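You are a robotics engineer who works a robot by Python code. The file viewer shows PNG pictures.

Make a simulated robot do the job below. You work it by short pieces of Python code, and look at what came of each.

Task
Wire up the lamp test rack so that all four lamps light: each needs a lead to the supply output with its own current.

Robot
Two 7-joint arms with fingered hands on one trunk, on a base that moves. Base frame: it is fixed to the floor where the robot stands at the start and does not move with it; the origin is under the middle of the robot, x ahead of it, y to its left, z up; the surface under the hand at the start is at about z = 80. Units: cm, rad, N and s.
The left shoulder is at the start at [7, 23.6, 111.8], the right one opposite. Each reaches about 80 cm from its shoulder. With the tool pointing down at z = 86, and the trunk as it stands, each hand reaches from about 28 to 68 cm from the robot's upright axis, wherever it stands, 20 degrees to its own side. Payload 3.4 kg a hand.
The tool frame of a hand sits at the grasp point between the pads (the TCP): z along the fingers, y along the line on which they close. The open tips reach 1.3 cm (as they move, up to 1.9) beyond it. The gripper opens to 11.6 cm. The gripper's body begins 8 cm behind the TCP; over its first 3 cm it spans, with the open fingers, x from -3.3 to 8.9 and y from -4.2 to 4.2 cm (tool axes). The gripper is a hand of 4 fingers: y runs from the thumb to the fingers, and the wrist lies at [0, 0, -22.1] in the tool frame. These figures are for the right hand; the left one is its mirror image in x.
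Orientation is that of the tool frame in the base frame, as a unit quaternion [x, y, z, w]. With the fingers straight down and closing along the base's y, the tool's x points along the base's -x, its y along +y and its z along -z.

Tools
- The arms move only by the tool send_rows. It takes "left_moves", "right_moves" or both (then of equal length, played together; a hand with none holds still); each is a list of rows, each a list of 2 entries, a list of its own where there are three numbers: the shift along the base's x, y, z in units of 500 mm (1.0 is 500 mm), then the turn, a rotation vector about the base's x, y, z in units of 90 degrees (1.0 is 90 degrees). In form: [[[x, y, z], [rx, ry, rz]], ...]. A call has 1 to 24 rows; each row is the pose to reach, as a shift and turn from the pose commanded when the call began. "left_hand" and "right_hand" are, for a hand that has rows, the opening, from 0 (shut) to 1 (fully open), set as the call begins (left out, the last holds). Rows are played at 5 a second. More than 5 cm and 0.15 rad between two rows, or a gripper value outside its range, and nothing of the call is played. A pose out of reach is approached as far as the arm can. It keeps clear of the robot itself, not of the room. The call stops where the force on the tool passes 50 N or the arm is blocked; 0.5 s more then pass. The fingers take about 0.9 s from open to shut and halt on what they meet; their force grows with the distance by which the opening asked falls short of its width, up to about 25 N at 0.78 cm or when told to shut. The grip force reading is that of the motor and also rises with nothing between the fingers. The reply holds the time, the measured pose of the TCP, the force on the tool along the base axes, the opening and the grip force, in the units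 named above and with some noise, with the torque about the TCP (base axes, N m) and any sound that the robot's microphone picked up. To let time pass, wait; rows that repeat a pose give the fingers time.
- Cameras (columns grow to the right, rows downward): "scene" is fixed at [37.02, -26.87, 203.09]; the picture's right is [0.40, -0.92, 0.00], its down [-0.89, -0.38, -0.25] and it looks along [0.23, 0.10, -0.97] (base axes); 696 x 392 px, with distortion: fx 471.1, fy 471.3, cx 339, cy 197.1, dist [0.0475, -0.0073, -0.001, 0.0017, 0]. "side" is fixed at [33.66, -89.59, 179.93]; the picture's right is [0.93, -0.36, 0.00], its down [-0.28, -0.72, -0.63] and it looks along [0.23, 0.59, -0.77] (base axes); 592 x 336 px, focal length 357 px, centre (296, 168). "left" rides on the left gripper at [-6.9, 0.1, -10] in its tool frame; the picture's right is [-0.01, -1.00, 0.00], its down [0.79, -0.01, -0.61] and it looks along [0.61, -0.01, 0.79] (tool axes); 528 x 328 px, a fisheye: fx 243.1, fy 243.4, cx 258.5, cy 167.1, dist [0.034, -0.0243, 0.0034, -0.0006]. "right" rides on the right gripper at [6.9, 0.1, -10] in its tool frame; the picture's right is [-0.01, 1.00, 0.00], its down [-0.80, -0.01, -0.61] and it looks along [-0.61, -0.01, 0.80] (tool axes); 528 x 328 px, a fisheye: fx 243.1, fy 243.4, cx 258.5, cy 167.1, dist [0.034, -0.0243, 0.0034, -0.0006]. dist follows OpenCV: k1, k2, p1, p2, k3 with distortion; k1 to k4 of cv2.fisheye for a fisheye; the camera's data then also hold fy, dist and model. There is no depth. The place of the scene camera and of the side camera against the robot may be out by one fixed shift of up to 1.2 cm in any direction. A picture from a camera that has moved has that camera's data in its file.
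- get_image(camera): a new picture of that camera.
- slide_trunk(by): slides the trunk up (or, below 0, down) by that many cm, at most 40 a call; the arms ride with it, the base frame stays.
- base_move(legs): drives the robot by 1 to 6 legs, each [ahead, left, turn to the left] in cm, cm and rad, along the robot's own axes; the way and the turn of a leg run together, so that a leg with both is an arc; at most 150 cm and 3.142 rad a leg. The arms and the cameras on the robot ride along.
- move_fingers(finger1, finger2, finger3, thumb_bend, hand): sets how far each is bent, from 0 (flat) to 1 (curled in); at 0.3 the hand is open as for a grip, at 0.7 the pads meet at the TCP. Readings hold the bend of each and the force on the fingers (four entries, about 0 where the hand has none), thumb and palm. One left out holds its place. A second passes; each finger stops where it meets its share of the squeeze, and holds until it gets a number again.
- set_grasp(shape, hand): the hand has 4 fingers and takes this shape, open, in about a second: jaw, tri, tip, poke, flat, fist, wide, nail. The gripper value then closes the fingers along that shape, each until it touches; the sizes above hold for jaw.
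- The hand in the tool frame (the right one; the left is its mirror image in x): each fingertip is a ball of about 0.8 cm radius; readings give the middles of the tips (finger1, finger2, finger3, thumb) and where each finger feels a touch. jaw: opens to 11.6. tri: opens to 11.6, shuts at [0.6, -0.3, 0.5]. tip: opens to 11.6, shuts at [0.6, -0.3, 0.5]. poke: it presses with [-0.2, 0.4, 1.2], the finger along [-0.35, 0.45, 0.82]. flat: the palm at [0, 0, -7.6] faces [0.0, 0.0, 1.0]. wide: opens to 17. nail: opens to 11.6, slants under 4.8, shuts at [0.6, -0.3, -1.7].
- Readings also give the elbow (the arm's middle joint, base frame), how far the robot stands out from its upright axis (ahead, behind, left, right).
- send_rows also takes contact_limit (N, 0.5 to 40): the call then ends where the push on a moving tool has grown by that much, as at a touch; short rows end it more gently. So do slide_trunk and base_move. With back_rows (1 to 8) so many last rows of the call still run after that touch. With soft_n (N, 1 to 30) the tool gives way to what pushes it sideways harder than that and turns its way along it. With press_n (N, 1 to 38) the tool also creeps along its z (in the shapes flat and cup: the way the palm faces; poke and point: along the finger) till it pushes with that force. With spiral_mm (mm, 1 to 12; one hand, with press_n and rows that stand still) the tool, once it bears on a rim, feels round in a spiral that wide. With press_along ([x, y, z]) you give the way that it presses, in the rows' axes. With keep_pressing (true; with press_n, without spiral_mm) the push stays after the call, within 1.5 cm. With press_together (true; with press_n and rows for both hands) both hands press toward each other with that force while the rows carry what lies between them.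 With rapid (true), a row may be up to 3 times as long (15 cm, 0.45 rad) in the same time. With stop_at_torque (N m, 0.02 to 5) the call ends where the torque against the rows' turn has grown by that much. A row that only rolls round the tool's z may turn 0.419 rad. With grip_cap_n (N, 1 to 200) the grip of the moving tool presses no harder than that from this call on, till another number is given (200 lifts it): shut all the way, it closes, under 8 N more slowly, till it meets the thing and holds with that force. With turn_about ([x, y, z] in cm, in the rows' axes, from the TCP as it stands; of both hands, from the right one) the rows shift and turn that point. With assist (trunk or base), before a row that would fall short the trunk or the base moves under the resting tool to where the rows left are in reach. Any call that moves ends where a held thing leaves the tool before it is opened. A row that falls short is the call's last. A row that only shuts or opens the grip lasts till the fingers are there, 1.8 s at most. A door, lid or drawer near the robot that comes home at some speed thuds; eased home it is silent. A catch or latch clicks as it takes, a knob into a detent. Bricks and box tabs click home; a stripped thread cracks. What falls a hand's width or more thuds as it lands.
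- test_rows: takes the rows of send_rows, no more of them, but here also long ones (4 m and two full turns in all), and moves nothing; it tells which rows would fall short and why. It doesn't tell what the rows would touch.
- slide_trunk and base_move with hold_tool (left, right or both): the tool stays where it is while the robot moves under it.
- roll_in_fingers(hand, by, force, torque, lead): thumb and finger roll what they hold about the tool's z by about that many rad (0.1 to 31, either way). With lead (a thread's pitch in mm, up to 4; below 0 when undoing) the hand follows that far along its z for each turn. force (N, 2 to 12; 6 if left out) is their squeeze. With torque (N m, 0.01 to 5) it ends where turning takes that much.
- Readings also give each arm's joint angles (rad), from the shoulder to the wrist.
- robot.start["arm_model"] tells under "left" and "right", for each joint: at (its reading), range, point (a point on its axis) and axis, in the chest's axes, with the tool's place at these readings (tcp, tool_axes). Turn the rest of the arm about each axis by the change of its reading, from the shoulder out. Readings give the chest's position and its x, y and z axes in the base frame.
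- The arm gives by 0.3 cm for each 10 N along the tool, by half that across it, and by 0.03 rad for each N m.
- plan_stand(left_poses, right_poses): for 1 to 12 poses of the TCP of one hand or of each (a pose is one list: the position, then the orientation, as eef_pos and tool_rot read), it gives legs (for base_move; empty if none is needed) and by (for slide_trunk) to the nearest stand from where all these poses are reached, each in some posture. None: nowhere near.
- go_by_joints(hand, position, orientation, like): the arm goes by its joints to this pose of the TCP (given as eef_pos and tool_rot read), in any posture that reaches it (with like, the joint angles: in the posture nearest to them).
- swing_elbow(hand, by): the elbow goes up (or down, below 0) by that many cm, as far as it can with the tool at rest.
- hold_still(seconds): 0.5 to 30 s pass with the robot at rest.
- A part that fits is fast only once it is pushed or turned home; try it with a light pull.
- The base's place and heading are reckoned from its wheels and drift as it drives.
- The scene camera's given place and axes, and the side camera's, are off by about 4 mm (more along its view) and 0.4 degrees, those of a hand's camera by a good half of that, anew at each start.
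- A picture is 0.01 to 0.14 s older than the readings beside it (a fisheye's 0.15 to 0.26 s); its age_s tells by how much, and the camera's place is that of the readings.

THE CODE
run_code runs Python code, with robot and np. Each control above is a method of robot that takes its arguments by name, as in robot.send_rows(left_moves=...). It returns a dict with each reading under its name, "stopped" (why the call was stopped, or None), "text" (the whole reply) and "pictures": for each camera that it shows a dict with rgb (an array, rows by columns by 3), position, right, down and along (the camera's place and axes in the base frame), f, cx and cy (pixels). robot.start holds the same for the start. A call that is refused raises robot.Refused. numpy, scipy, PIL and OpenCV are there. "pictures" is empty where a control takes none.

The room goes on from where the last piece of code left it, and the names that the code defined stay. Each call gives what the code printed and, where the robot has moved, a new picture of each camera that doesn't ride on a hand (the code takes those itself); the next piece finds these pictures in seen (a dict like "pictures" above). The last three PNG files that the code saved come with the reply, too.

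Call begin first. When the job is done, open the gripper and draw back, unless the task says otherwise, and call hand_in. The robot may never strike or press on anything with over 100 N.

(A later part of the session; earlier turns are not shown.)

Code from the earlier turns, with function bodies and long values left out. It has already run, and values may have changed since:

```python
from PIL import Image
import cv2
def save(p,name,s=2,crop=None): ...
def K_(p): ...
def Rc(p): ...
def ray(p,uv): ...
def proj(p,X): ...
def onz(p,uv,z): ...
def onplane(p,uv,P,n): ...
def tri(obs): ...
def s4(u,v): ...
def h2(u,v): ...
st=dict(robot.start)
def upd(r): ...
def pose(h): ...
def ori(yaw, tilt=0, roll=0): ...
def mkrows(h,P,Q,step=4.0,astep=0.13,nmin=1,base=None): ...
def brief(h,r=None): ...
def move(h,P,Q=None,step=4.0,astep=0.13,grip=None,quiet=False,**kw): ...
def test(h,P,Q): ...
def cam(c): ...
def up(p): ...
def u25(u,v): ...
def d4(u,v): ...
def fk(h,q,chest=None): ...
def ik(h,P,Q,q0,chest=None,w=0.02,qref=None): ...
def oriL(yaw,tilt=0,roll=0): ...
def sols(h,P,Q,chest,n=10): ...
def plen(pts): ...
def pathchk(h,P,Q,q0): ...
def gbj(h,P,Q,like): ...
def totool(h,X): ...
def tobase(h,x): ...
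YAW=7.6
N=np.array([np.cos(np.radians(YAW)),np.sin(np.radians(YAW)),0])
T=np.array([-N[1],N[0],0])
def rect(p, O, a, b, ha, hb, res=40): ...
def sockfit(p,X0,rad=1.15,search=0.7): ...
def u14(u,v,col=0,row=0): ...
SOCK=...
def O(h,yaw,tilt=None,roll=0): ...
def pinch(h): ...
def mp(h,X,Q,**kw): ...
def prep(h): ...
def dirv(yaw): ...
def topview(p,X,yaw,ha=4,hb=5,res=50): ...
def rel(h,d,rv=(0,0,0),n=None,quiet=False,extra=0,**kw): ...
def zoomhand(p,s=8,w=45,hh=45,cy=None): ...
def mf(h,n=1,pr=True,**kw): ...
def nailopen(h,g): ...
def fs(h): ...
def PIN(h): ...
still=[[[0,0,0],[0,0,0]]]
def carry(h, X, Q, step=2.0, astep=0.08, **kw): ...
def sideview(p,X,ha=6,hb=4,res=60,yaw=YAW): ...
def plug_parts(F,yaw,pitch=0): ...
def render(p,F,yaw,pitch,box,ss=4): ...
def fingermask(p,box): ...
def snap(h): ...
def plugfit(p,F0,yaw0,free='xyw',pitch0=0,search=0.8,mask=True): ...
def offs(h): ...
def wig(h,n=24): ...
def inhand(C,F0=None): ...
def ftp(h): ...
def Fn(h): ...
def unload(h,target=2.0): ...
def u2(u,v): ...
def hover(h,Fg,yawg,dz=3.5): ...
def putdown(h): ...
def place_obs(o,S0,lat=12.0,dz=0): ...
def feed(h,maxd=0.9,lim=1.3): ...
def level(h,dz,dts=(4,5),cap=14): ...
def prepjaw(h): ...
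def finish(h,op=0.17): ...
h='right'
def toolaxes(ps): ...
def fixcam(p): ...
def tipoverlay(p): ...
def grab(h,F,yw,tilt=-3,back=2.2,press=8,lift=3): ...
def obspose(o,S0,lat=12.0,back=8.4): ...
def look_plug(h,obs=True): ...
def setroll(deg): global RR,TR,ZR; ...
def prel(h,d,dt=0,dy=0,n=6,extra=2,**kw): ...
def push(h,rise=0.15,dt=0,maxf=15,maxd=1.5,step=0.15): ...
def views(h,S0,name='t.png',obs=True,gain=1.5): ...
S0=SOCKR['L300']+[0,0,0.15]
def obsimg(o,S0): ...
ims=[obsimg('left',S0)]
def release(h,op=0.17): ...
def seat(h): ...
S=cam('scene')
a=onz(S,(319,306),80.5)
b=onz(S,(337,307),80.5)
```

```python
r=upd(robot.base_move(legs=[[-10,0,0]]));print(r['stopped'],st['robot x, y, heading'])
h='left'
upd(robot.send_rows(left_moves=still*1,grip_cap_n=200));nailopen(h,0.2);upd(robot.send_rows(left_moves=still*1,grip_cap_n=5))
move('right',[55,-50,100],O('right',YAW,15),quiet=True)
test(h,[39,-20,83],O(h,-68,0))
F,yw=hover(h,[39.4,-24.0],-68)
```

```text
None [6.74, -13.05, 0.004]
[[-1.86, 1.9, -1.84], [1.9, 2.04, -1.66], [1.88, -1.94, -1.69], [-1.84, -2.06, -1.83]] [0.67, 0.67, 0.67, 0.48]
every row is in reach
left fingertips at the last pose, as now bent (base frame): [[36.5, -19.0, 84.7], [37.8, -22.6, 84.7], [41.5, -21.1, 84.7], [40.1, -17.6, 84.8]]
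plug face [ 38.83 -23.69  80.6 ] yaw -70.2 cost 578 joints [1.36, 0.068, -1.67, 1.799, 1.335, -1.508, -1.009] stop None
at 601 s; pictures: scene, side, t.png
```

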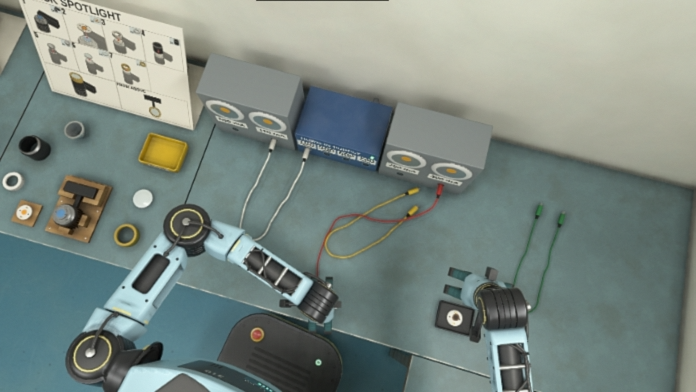

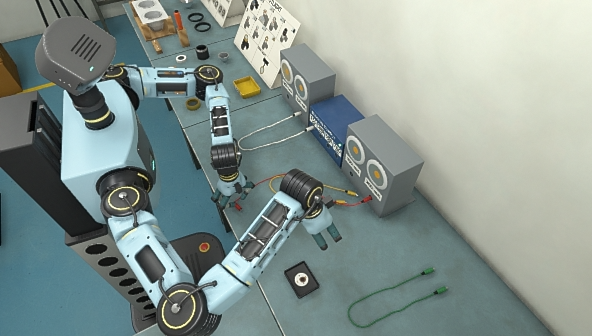

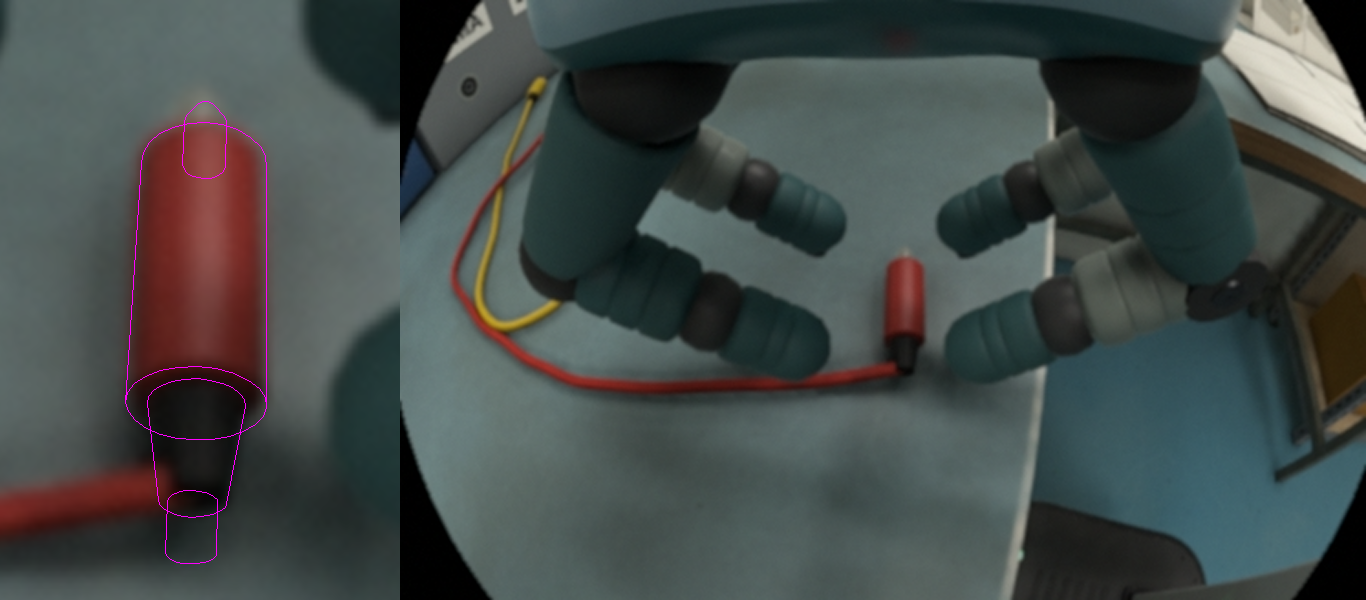

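```python
grab(h,F,yw,-3,lift=5)
carry(h,[44,-9,88],O(h,-25,0));offs(h)
carry(h,[50,-7,88],O(h,YAW,0));offs(h)
move('right',[52,-40,100],O('right',YAW+40,25),quiet=True)
C=snap(h);save(up(C),'l.png',1.5)
```

```text
touch z 80.89 [0.1, 0.0, 0.3, 0.1, 0.1, 0.0] axial err 0.25 lat err -0.11 yaw err 0.0
touch z 80.95 [0.0, 0.0, 0.2, 0.0, 0.1, 0.0] axial err -0.05 lat err 0.03 yaw err 0.1
[0.0, 4.5, 4.3, 0.0, 0.0, 0.0]
   dz 0.4 tipz -1.84 touchz -1.44 gap 2.34 ff [0.0, 9.5, 8.9, 0.0, 0.0] motor 5.2 F [-0.7, 0.6, 9.2]
   dz 0.19 tipz -1.78 touchz -1.58 gap 2.46 ff [0.0, 4.1, 4.2, 0.1, 0.0] motor 5.2 F [0.4, 1.0, 0.0]
left pinch [44.02 -9.26 87.87] F [0.3, 0.3, -0.5] ff [0.1, 4.2, 4.1, 0.0] stop None
   dz 0.14 tipz -1.78 touchz -1.64 gap 2.46 ff [0.1, 4.2, 4.1, 0.0, 0.0] motor 5.2 F [0.3, 0.3, -0.5]
left pinch [49.98 -7.   88.14] F [0.7, 0.5, 0.9] ff [0.0, 4.1, 4.0, 0.1] stop None
   dz 0.15 tipz -1.78 touchz -1.63 gap 2.46 ff [0.0, 4.1, 4.0, 0.1, 0.1] motor 5.0 F [0.7, 0.5, 0.9]
at 623 s; pictures: scene, side, t0.png, l.png
```

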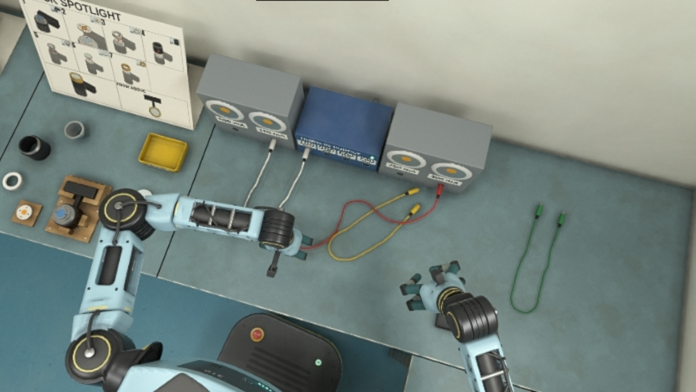

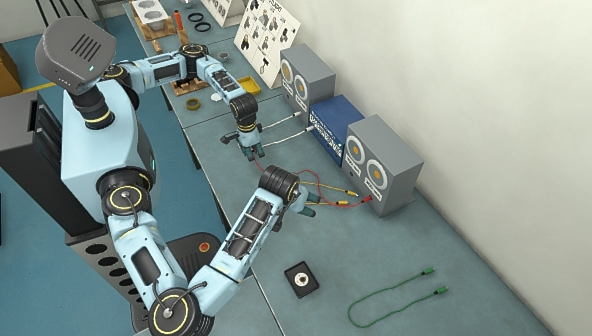

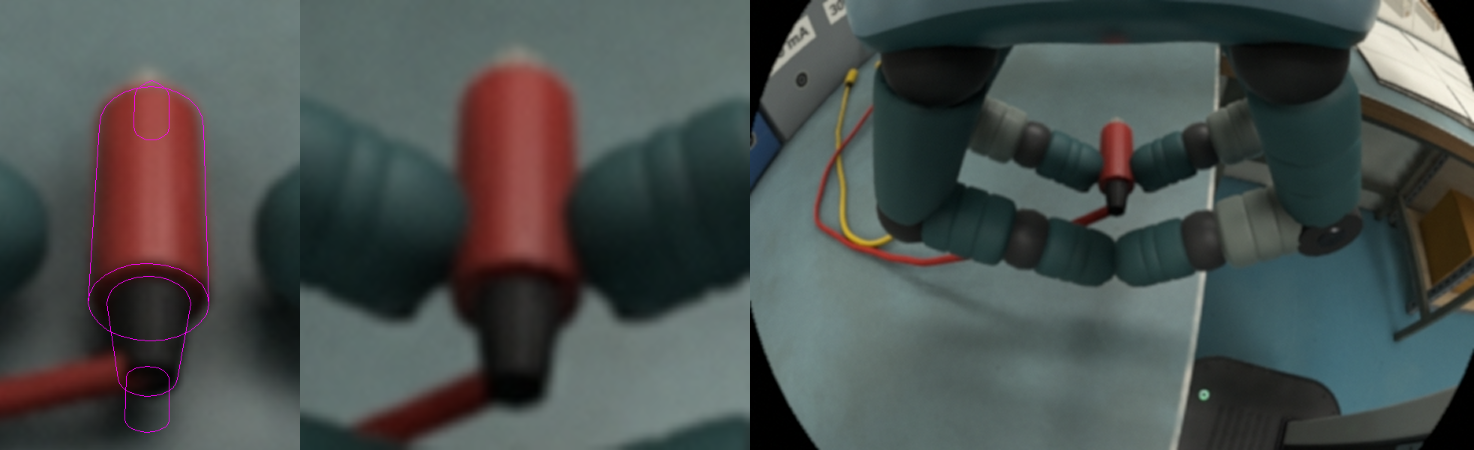

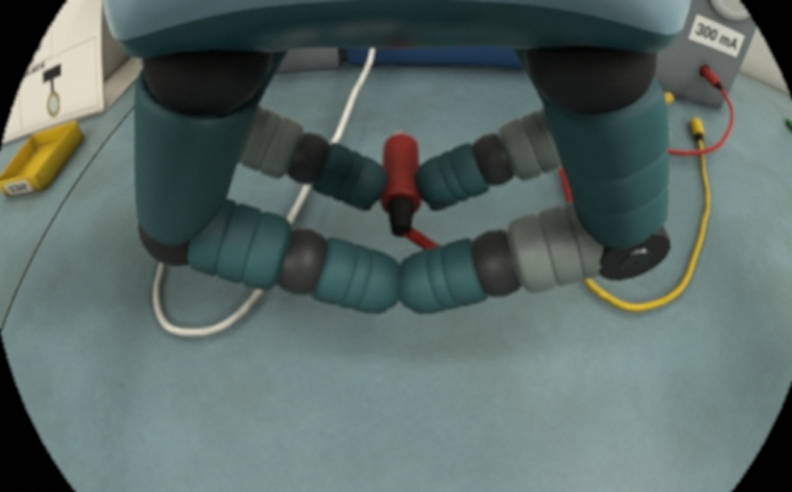

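```python
r=upd(robot.base_move(legs=[[10.5,1,0]]));print(r['stopped'],st['robot x, y, heading']);offs(h)
S0=SOCK['S300']+[0.2,-0.1,0.1]
carry(h,S0-7*N+[0,0,0.8],O(h,YAW,0));offs(h)
C=snap(h);Xs,uv,c=sockfit(C,S0,search=0.8);print(Xs,c)
upd(robot.send_rows(right_moves=still*1,grip_cap_n=200));upd(robot.set_grasp(shape='jaw',hand='right'))
move('right',[62,-26,94],O('right',YAW+82,40),quiet=True)
place_obs('right',S0,12.5)
dy,fa,fl=look_plug(h)
save(up(cam(h)),'l.png',1.5)
```

```text
None [17.09, -12.11, 0.005]
   dz 0.26 tipz -1.78 touchz -1.52 gap 2.46 ff [0.0, 4.0, 4.0, 0.0, 0.0] motor 5.1 F [-0.3, 0.2, -0.2]
left pinch [67.69 -7.25 85.33] F [0.0, 0.2, 0.0] ff [0.1, 4.0, 3.9, 0.0] stop None
   dz 0.16 tipz -1.78 touchz -1.61 gap 2.46 ff [0.1, 4.0, 3.9, 0.0, 0.1] motor 5.3 F [0.0, 0.2, 0.0]
[74.74 -6.25 84.56] 0.021123904866477992
right p [ 68.02 -19.98  85.92] z [ 0.    0.64 -0.77] y [-1.    0.01  0.  ] F [-0.6, -0.7, 0.5] w 11.5 ff 0.0 stop None t 633.6
own fit: face rel pinch (n,t,z) [ 1.95  0.06 -0.1 ] yaw in hand -0.2 239
at 635 s; pictures: scene, side, t.png, l.png
```

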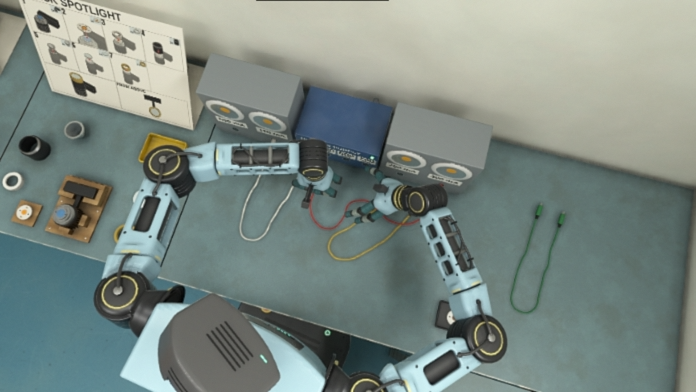

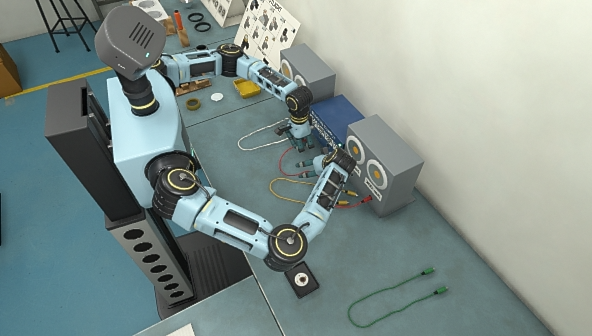

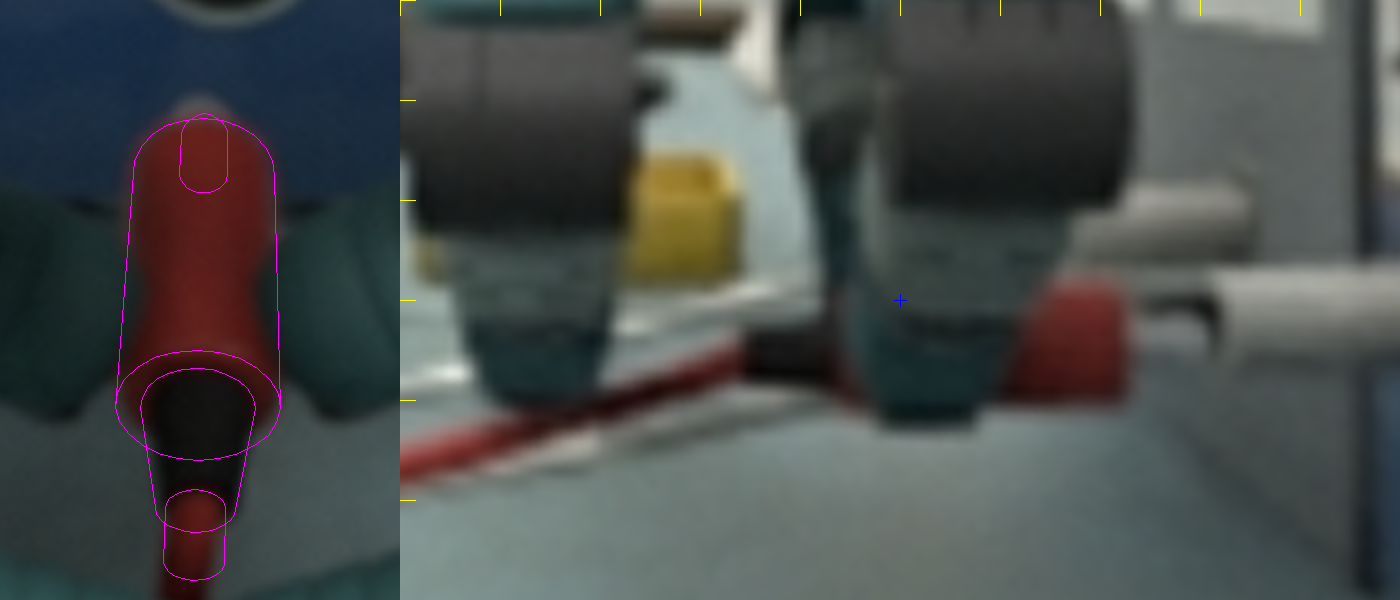

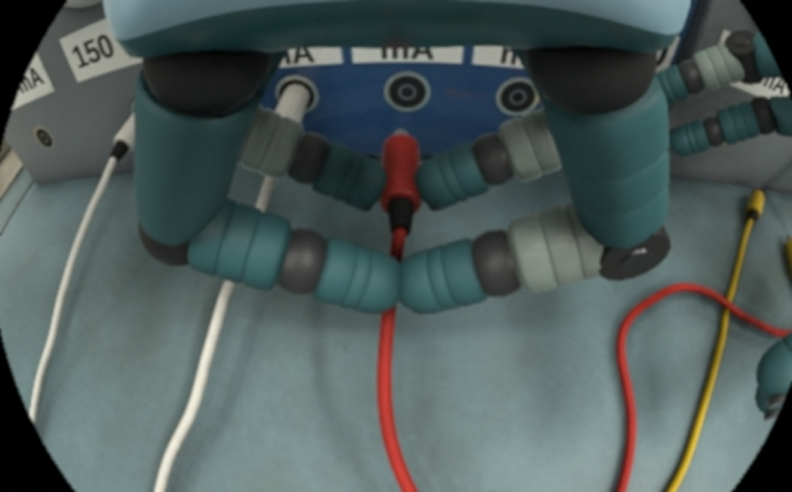

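```python
setroll(0)
S0=np.array([74.74,-6.25,84.65])
carry(h,S0-3.6*N-0.06*T+[0,0,-0.1],O(h,YAW-dy,3),step=0.5,contact_limit=3)
upd(robot.send_rows(left_moves=still*5,left_hand=0.0,grip_cap_n=14));offs(h)
C,Ob=views(h,S0);offs(h);save(up(C),'l.png',1.5)
```

```text
left pinch [71.4  -6.74 84.54] F [-0.2, 0.6, -0.8] ff [0.1, 3.9, 3.9, 0.0] stop None
   dz 0.16 tipz -1.74 touchz -1.58 gap 2.26 ff [0.0, 10.7, 10.3, 0.0, 0.0] motor 13.9 F [0.3, 0.6, -0.1]
socket in own cam [74.74 -6.25 84.65] 0.62 pinch rel (n,t,z) [-3.36 -0.03 -0.1 ] meanF [-0.12, -0.37, -0.17]
   dz 0.15 tipz -1.74 touchz -1.6 gap 2.26 ff [0.1, 10.6, 10.2, 0.0, 0.1] motor 14.0 F [-0.2, -0.5, -0.2]
at 639 s; pictures: scene, side, t.png, l.png
```

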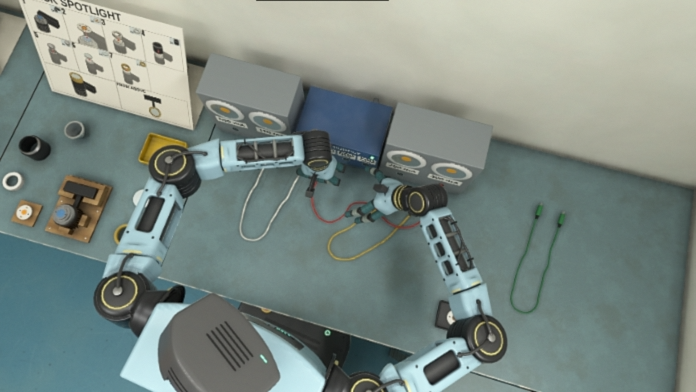

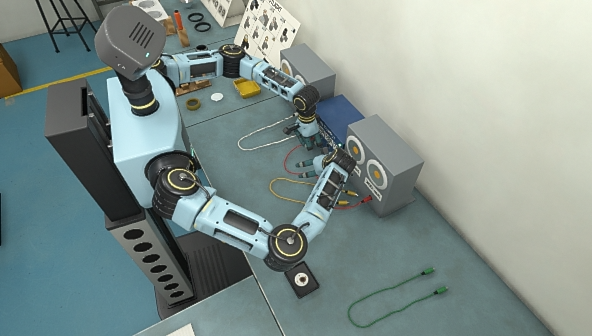

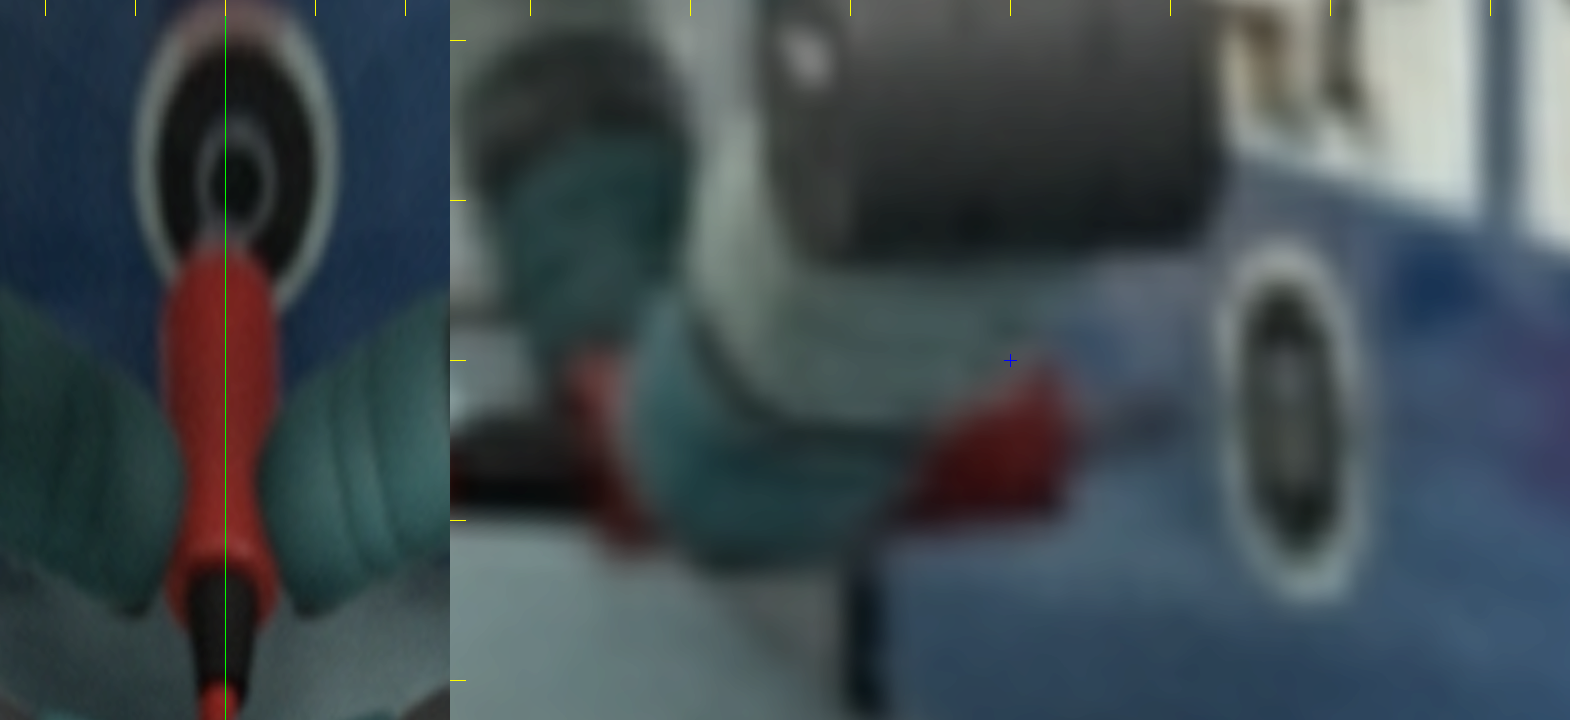

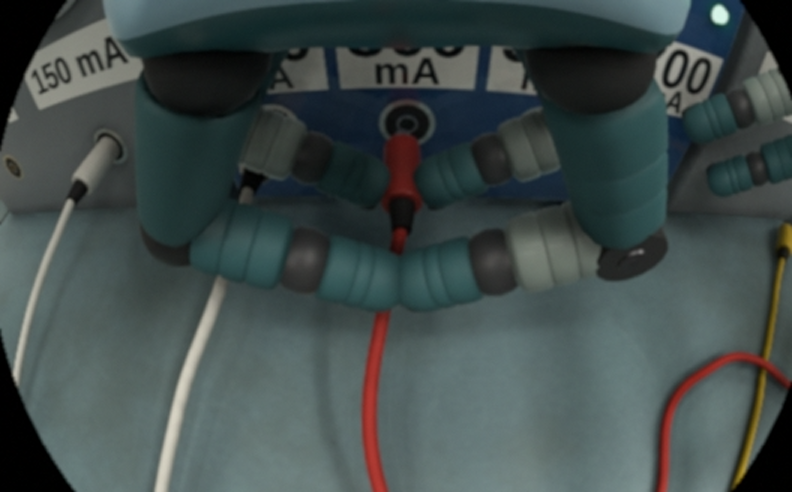

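```python
prel(h,0.4*N-0.18*T+[0,0,-0.03],n=2,extra=1)
C,Ob=views(h,S0,'t0.png')
feed(h,maxd=0.8)
ok=push(h,rise=0.17,dt=3)
if ok: seat(h)
C,Ob=views(h,S0);offs(h)
```

```text
left pinch [71.78 -6.89 84.49] F(n,t,z) [0.34 0.26 0.5 ] ff [0.0, 10.6, 10.3, 0.1] stop None None
socket in own cam [74.74 -6.25 84.65] 0.58 pinch rel (n,t,z) [-3.02 -0.27 -0.16] meanF [0.11, 0.13, -0.32]
fed 0.4 [-0.1, 0.4, -0.9, -2.0]
   F [-1.98  0.51 -0.33] M about pinch (Ncm) [ 2.25 -2.18 -0.91] tilt 2.8
0.15 F [-3.18  0.39 -0.6 ] Mt 6.3 Mz 1.3 ff [10.4, 10.9] motor 13.8 None None
0.3 F [-5.32  0.31 -0.46] Mt 5.4 Mz 0.4 ff [11.3, 11.8] motor 13.5 None None
0.45 F [-7.16  0.16 -0.87] Mt 5.0 Mz 0.7 ff [11.3, 11.6] motor 13.7 None None
0.6 F [-7.84  0.1  -0.77] Mt -0.2 Mz 1.8 ff [11.5, 11.5] motor 14.1 None None
0.75 F [-8.92  0.07  0.68] Mt 4.6 Mz -2.2 ff [11.6, 11.6] motor 13.3 None None
0.9 F [-8.51  0.7   1.3 ] Mt 4.8 Mz 4.7 ff [9.9, 11.1] motor 13.9 None None
1.05 F [-8.49  1.46  1.77] Mt 6.2 Mz 5.4 ff [10.3, 12.0] motor 13.9 None None
1.2 F [-9.18  1.81  2.43] Mt 4.0 Mz 4.8 ff [10.2, 12.3] motor 14.0 None None
1.35 F [-8.5   1.25  2.31] Mt 3.6 Mz 3.9 ff [10.1, 12.3] motor 14.1 None None
1.5 F [-10.05   2.23   3.35] Mt 7.7 Mz 3.2 ff [10.9, 13.3] motor 13.8 None None
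1.65 F [-10.49   2.     3.34] Mt 2.2 Mz 5.6 ff [11.1, 13.4] motor 14.2 None None
socket in own cam [74.74 -6.25 84.65] 0.63 pinch rel (n,t,z) [-1.27 -0.29  0.31] meanF [-10.72, 0.54, 3.43]
   dz 0.72 tipz -1.9 touchz -1.17 gap 1.94 ff [0.0, 11.1, 13.5, 0.0, 0.0] motor 14.2 F [-10.5, 0.3, 4.5]
at 655 s; pictures: scene, side, t0.png, t.png
```

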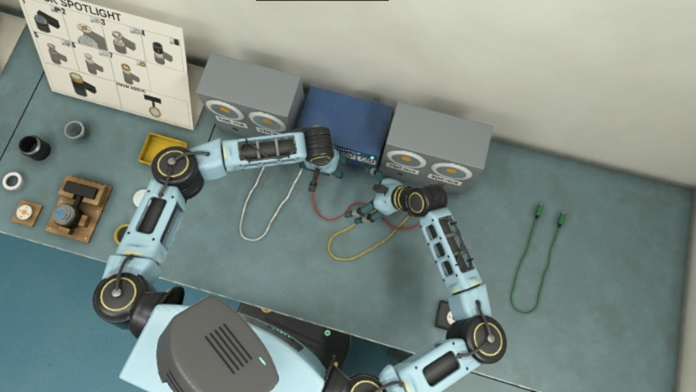

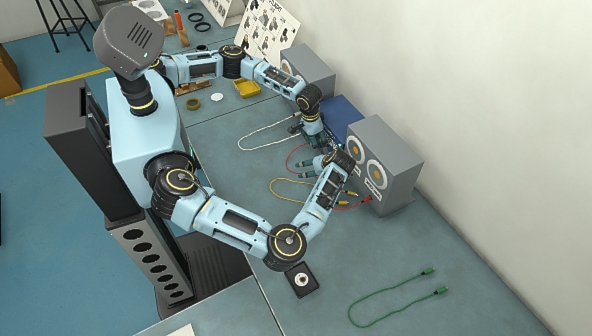

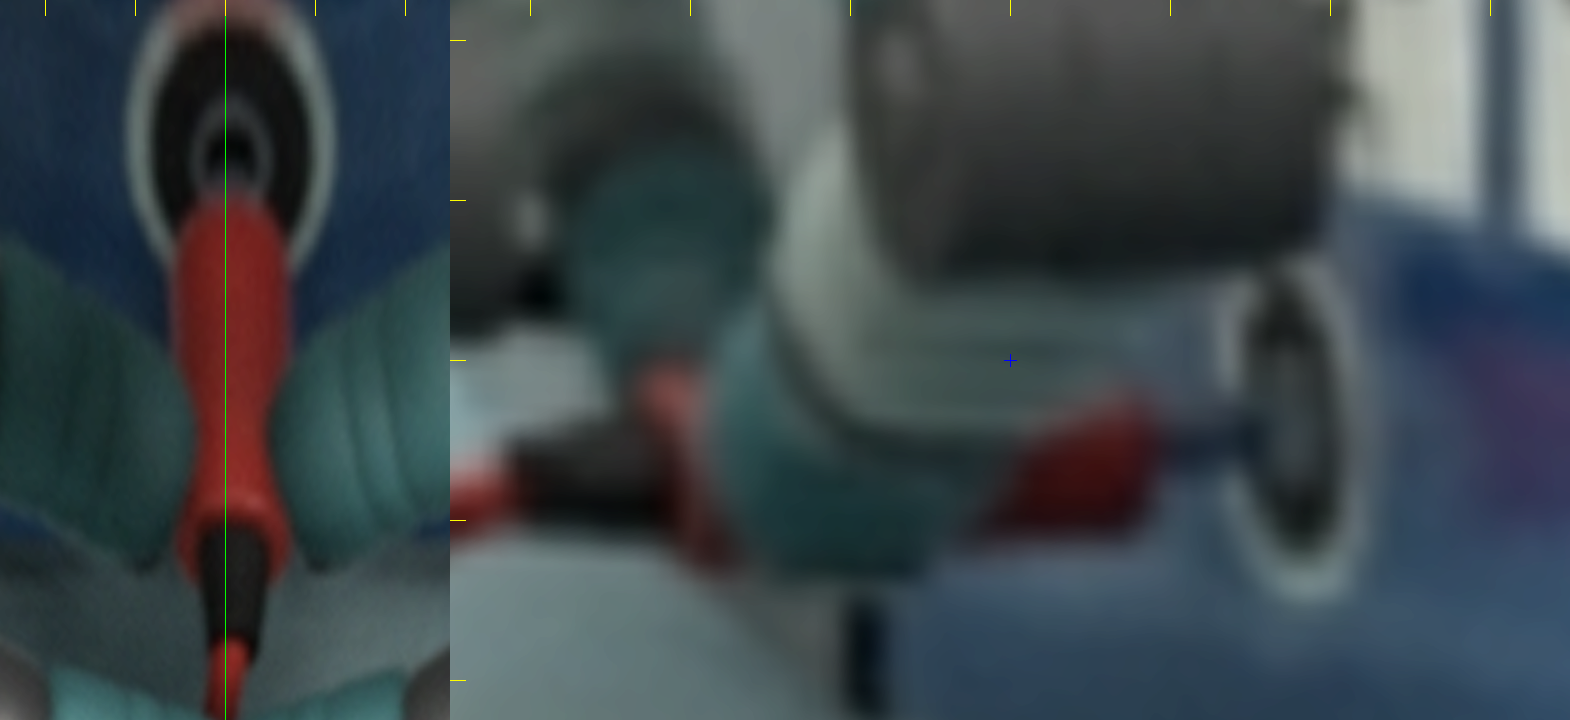

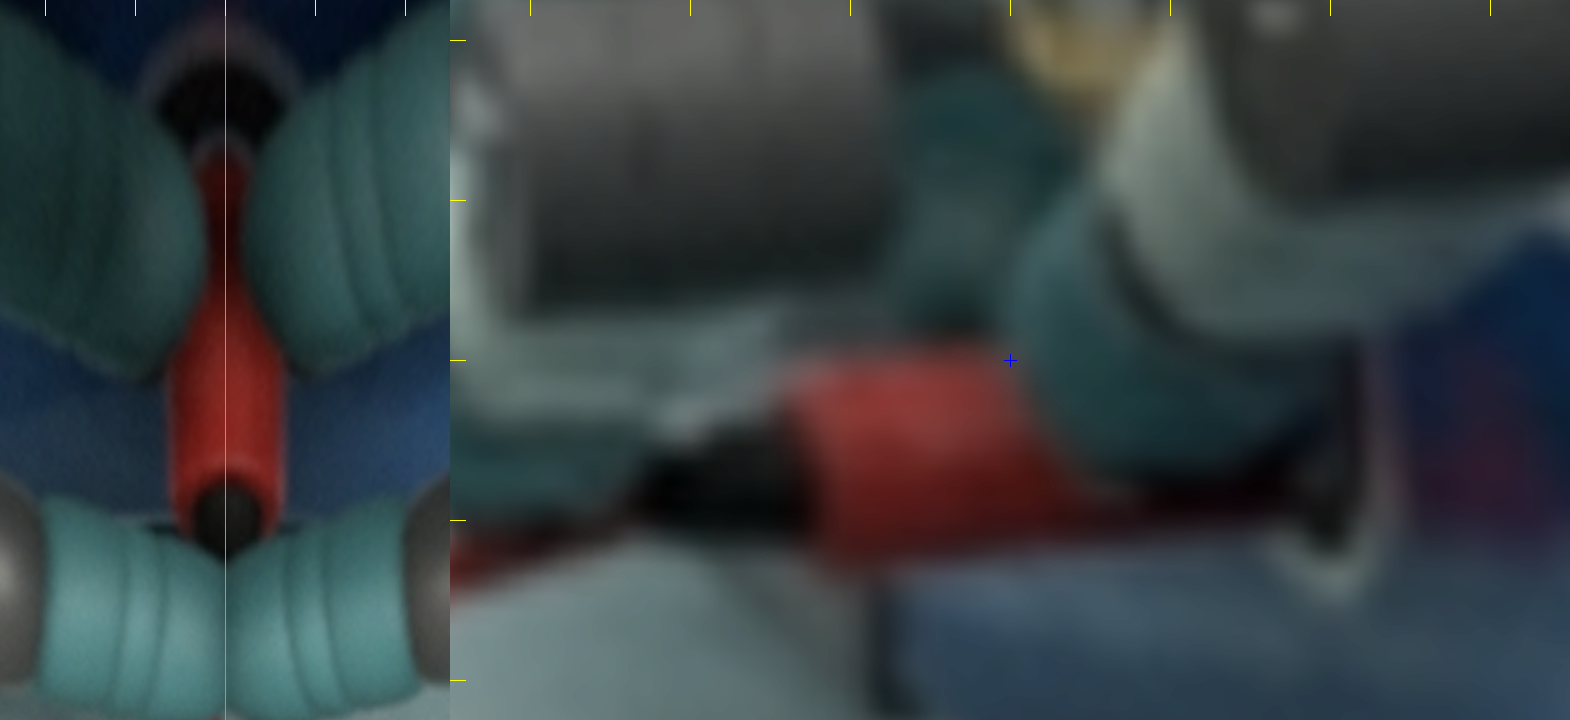

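```python
prel(h,-0.35*N+[0,0,0.05],n=2);ftp(h)
upd(robot.send_rows(left_moves=still*4,left_hand=0.16,grip_cap_n=14));ftp(h);print(st['left_finger forces'])
prel(h,-0.9*N+[0,0,0.0],n=3)
C=snap(h);Ob=snap('right')
Image.fromarray(np.hstack([cv2.resize(zoomhand(C,5),(720,720)),np.clip(sideview(Ob,S0-2.5*N,4,2.25,160)*1.5,0,255).astype(np.uint8)])).save('t.png')
```

```text
left pinch [73.5  -6.7  84.98] F(n,t,z) [-1.32  0.68  2.3 ] ff [0.1, 11.0, 11.9, 0.0] stop None None
   F [-2.79  1.24  3.01] M about pinch (Ncm) [0.35 2.74 2.88] tilt 6.3
   F [-0.08  0.37  0.65] M about pinch (Ncm) [ 1.58  0.14 -3.64] tilt 6.0
[0.0, 0.0, 0.0, 0.0, 0.0, 0.1]
left pinch [72.64 -6.85 84.88] F(n,t,z) [0.05 0.4  0.1 ] ff [0.0, 0.0, 0.1, 0.0] stop None None
at 659 s; pictures: scene, side, t.png
```

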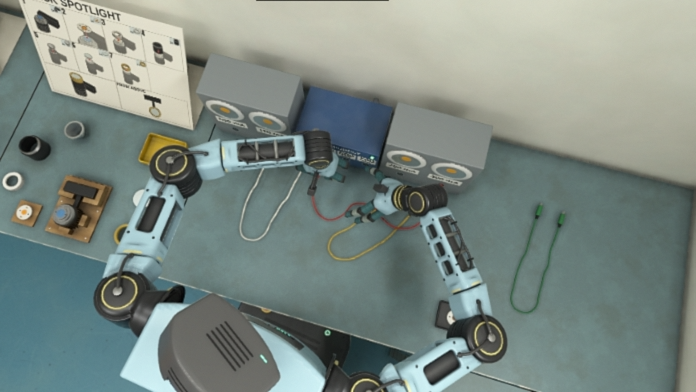

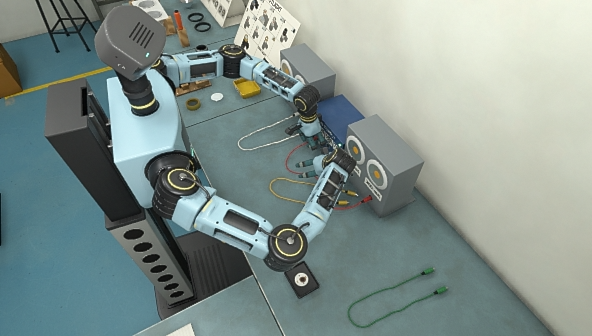

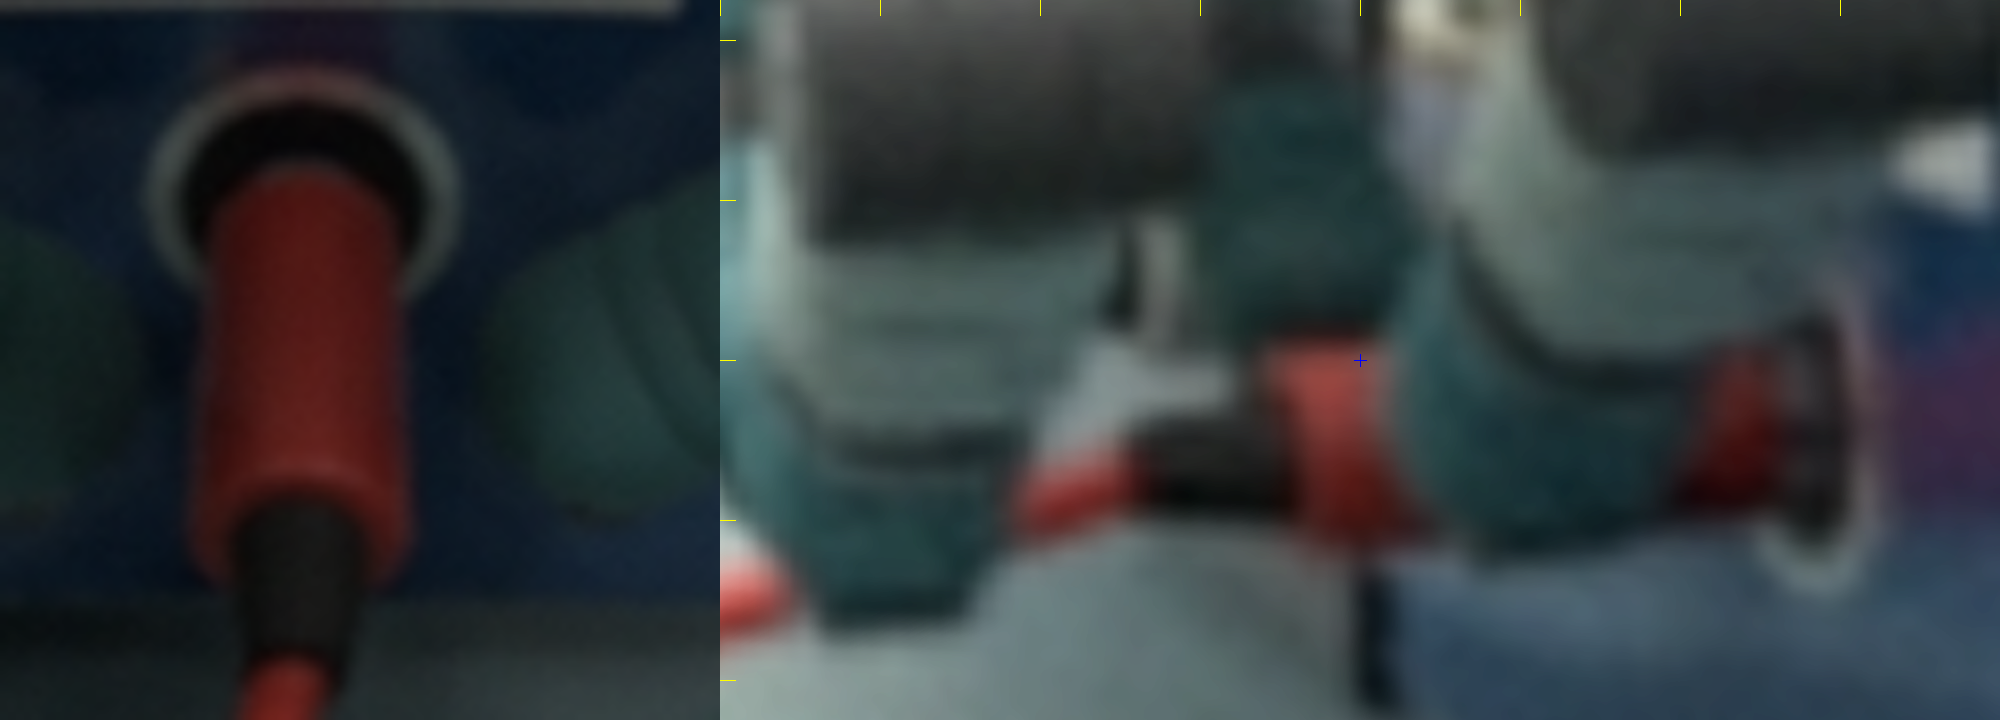

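```python
prel(h,-0.4*N+[0,0,-0.36]+0.03*T,n=4,contact_limit=3);ftp(h)
upd(robot.send_rows(left_moves=still*6,left_hand=0.0,grip_cap_n=18));offs(h);ftp(h)
C,Ob=views(h,S0,'t0.png')
prel(h,[0,0,0.12],n=2);ftp(h);offs(h)
ok=push(h,rise=0.06,dt=0,maxd=1.05)
if ok: seat(h)
C,Ob=views(h,S0);offs(h)
```

```text
left pinch [72.19 -6.92 84.55] F(n,t,z) [ 0.1  -0.01  0.2 ] ff [0.1, 0.0, 0.0, 0.1] stop None None
   F [ 0.2   0.04 -0.54] M about pinch (Ncm) [-1.63  0.94  0.93] tilt 6.0
   dz 0.08 tipz -1.8 touchz -1.73 gap 2.07 ff [0.0, 13.9, 13.8, 0.0, 0.0] motor 18.5 F [0.6, -1.1, 1.0]
   F [ 0.07 -0.1   0.41] M about pinch (Ncm) [ 0.53 -1.55  4.17] tilt 6.0
socket in own cam [74.74 -6.25 84.65] 0.4 pinch rel (n,t,z) [-2.65 -0.31 -0.12] meanF [0.14, -0.14, -0.22]
left pinch [72.11 -6.78 84.67] F(n,t,z) [ 0.96  0.38 -1.2 ] ff [0.0, 13.6, 13.6, 0.0] stop None None
   F [ 0.6   0.03 -0.66] M about pinch (Ncm) [-0.07 -3.28  0.95] tilt 6.0
   dz 0.1 tipz -1.8 touchz -1.7 gap 2.07 ff [0.0, 13.6, 13.6, 0.0, 0.0] motor 17.8 F [0.9, 0.5, -1.2]
0.15 F [-2.87  0.09  0.1 ] Mt -0.2 Mz -5.2 ff [14.1, 13.8] motor 18.6 None None
0.3 F [-5.68  0.67 -0.29] Mt -0.8 Mz -2.1 ff [14.0, 13.9] motor 18.1 None None
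0.45 F [-10.07   0.31  -0.13] Mt -0.5 Mz 4.5 ff [14.2, 14.6] motor 17.8 None None
0.6 F [-10.15   0.09  -0.13] Mt 4.1 Mz 1.9 ff [14.3, 14.8] motor 17.8 None None
0.75 F [-9.13  0.25 -0.14] Mt 0.8 Mz 3.6 ff [14.2, 14.8] motor 18.2 snap None
left pinch [72.68 -6.73 84.66] F(n,t,z) [-9.87  0.91  0.9 ] ff [0.0, 14.3, 15.1, 0.0] stop None None
left pinch [72.72 -6.71 84.71] F(n,t,z) [-13.83   1.44  -0.3 ] ff [0.0, 13.9, 15.4, 0.0] stop None None
left pinch [72.83 -6.82 84.63] F(n,t,z) [-15.57   2.78   1.4 ] ff [0.0, 13.9, 17.4, 0.0] stop None None
   F [-15.69   2.62   0.62] M about pinch (Ncm) [-1.86  2.18  1.46] tilt 6.1
left pinch [72.8  -6.82 84.62] F(n,t,z) [-11.09   2.29   0.8 ] ff [0.0, 14.4, 16.9, 0.1] stop None None
left pinch [72.65 -6.77 84.62] F(n,t,z) [-2.5   0.94  1.6 ] ff [0.0, 14.8, 15.5, 0.1] stop None None
left pinch [72.62 -6.77 84.62] F(n,t,z) [2.58 1.17 0.6 ] ff [0.0, 14.3, 14.7, 0.1] stop None None
   F [0.93 0.07 1.42] M about pinch (Ncm) [-0.08  6.72  2.89] tilt 5.9
socket in own cam [74.74 -6.25 84.65] 0.44 pinch rel (n,t,z) [-2.18 -0.24 -0.01] meanF [2.33, 0.53, -0.4]
   dz 0.11 tipz -1.82 touchz -1.71 gap 2.09 ff [0.0, 14.2, 14.4, 0.0, 0.0] motor 18.4 F [2.9, 1.4, -0.4]
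at 675 s; pictures: scene, side, t0.png, t.png
```

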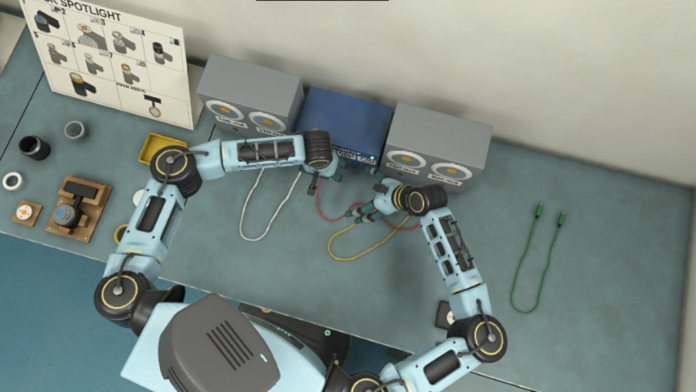

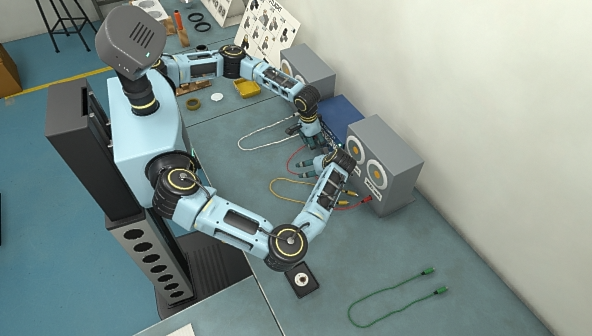

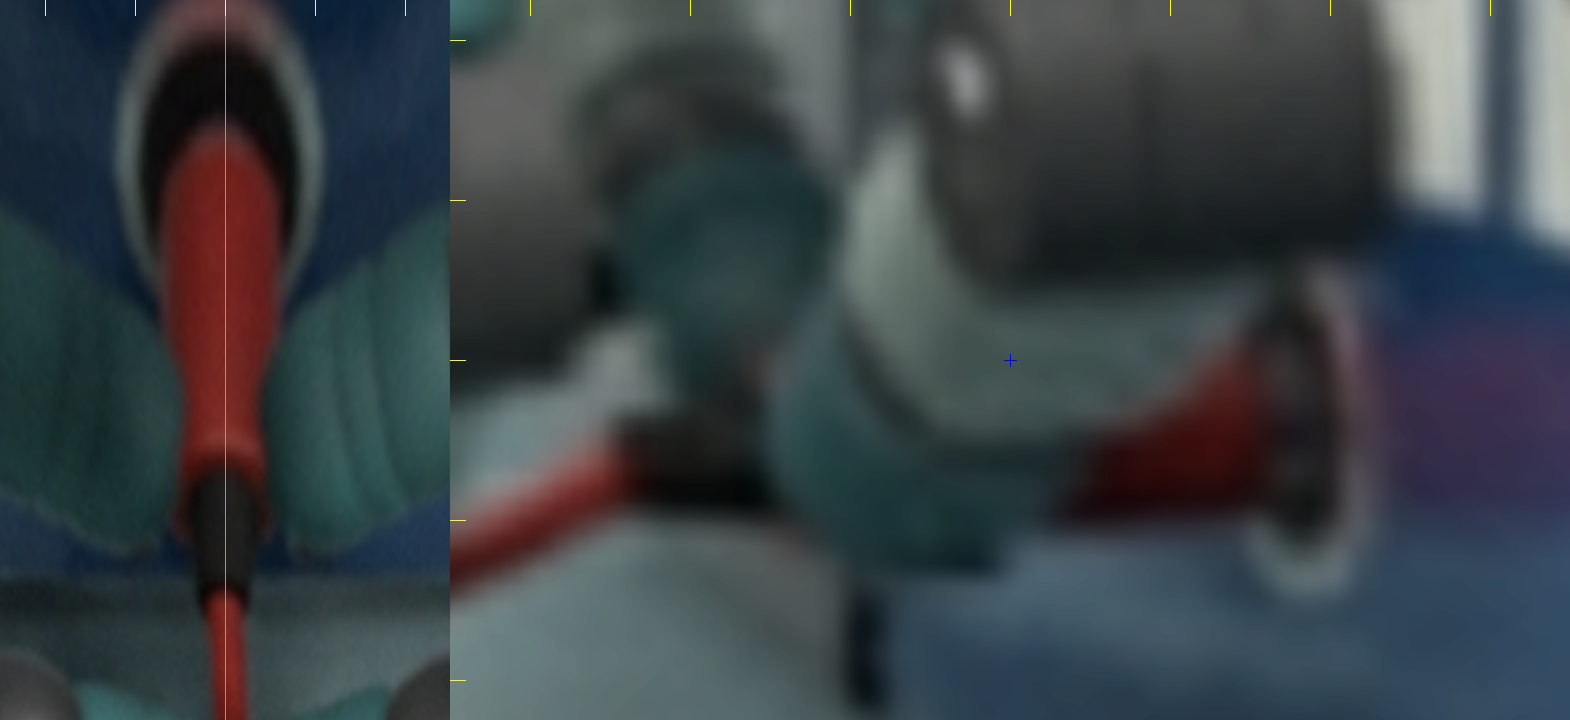

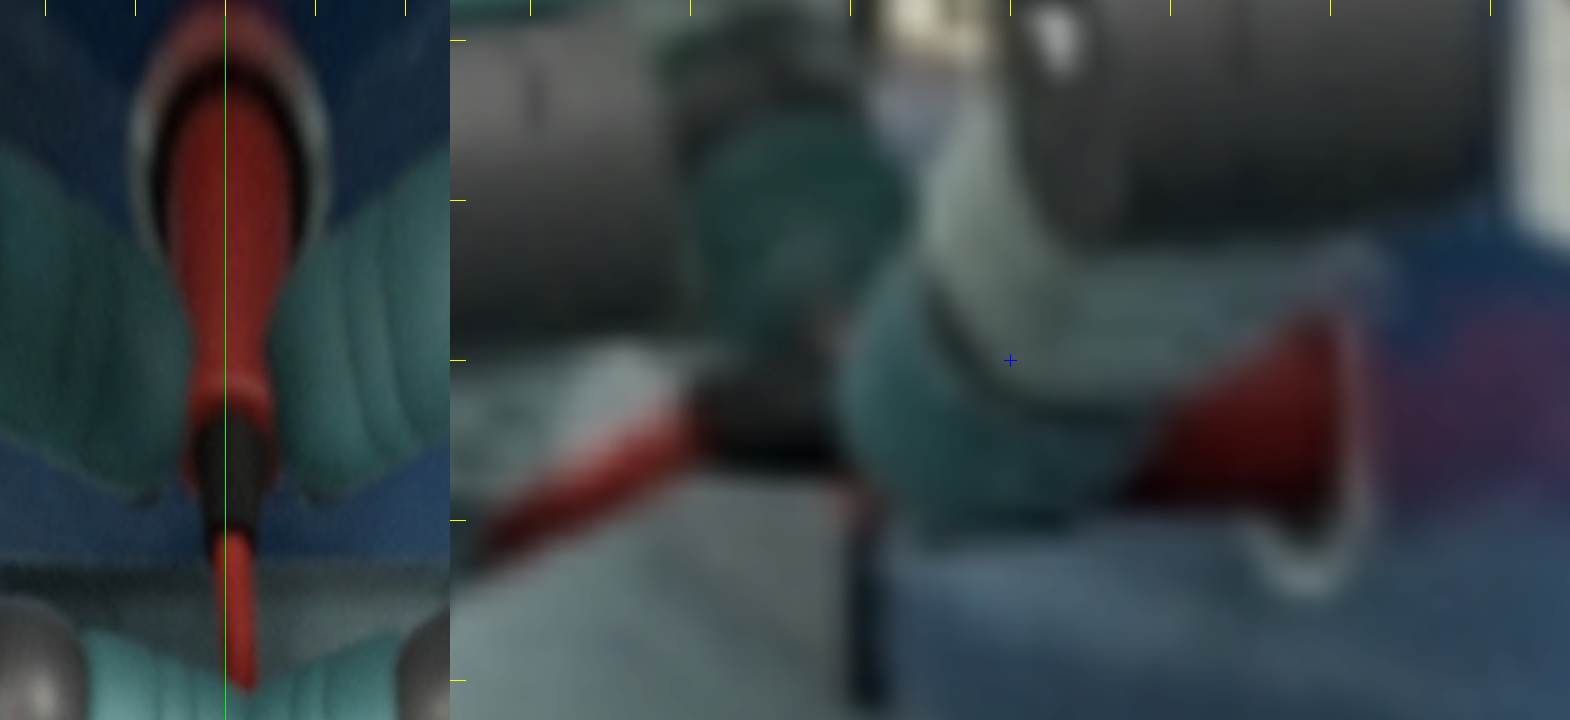

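```python
release(h,0.16)
move('right',[60,-32,95],O('right',YAW,30),quiet=True)
move('left',[56,6,97],O('left',YAW,30),quiet=True)
Ob=snap('right');save(up(Ob),'r.png',2)
```

```text
open [0.0, 0.0, 0.0, 0.1, 0.0, 0.0] [-0.8, 0.4, -0.6]
left pinch [67.87 -7.35 89.21] F [-0.3, -0.3, -0.2] ff [0.1, 0.0, 0.0, 0.0, 0.0, 0.1] stop None
at 684 s; pictures: scene, side, r.png
```

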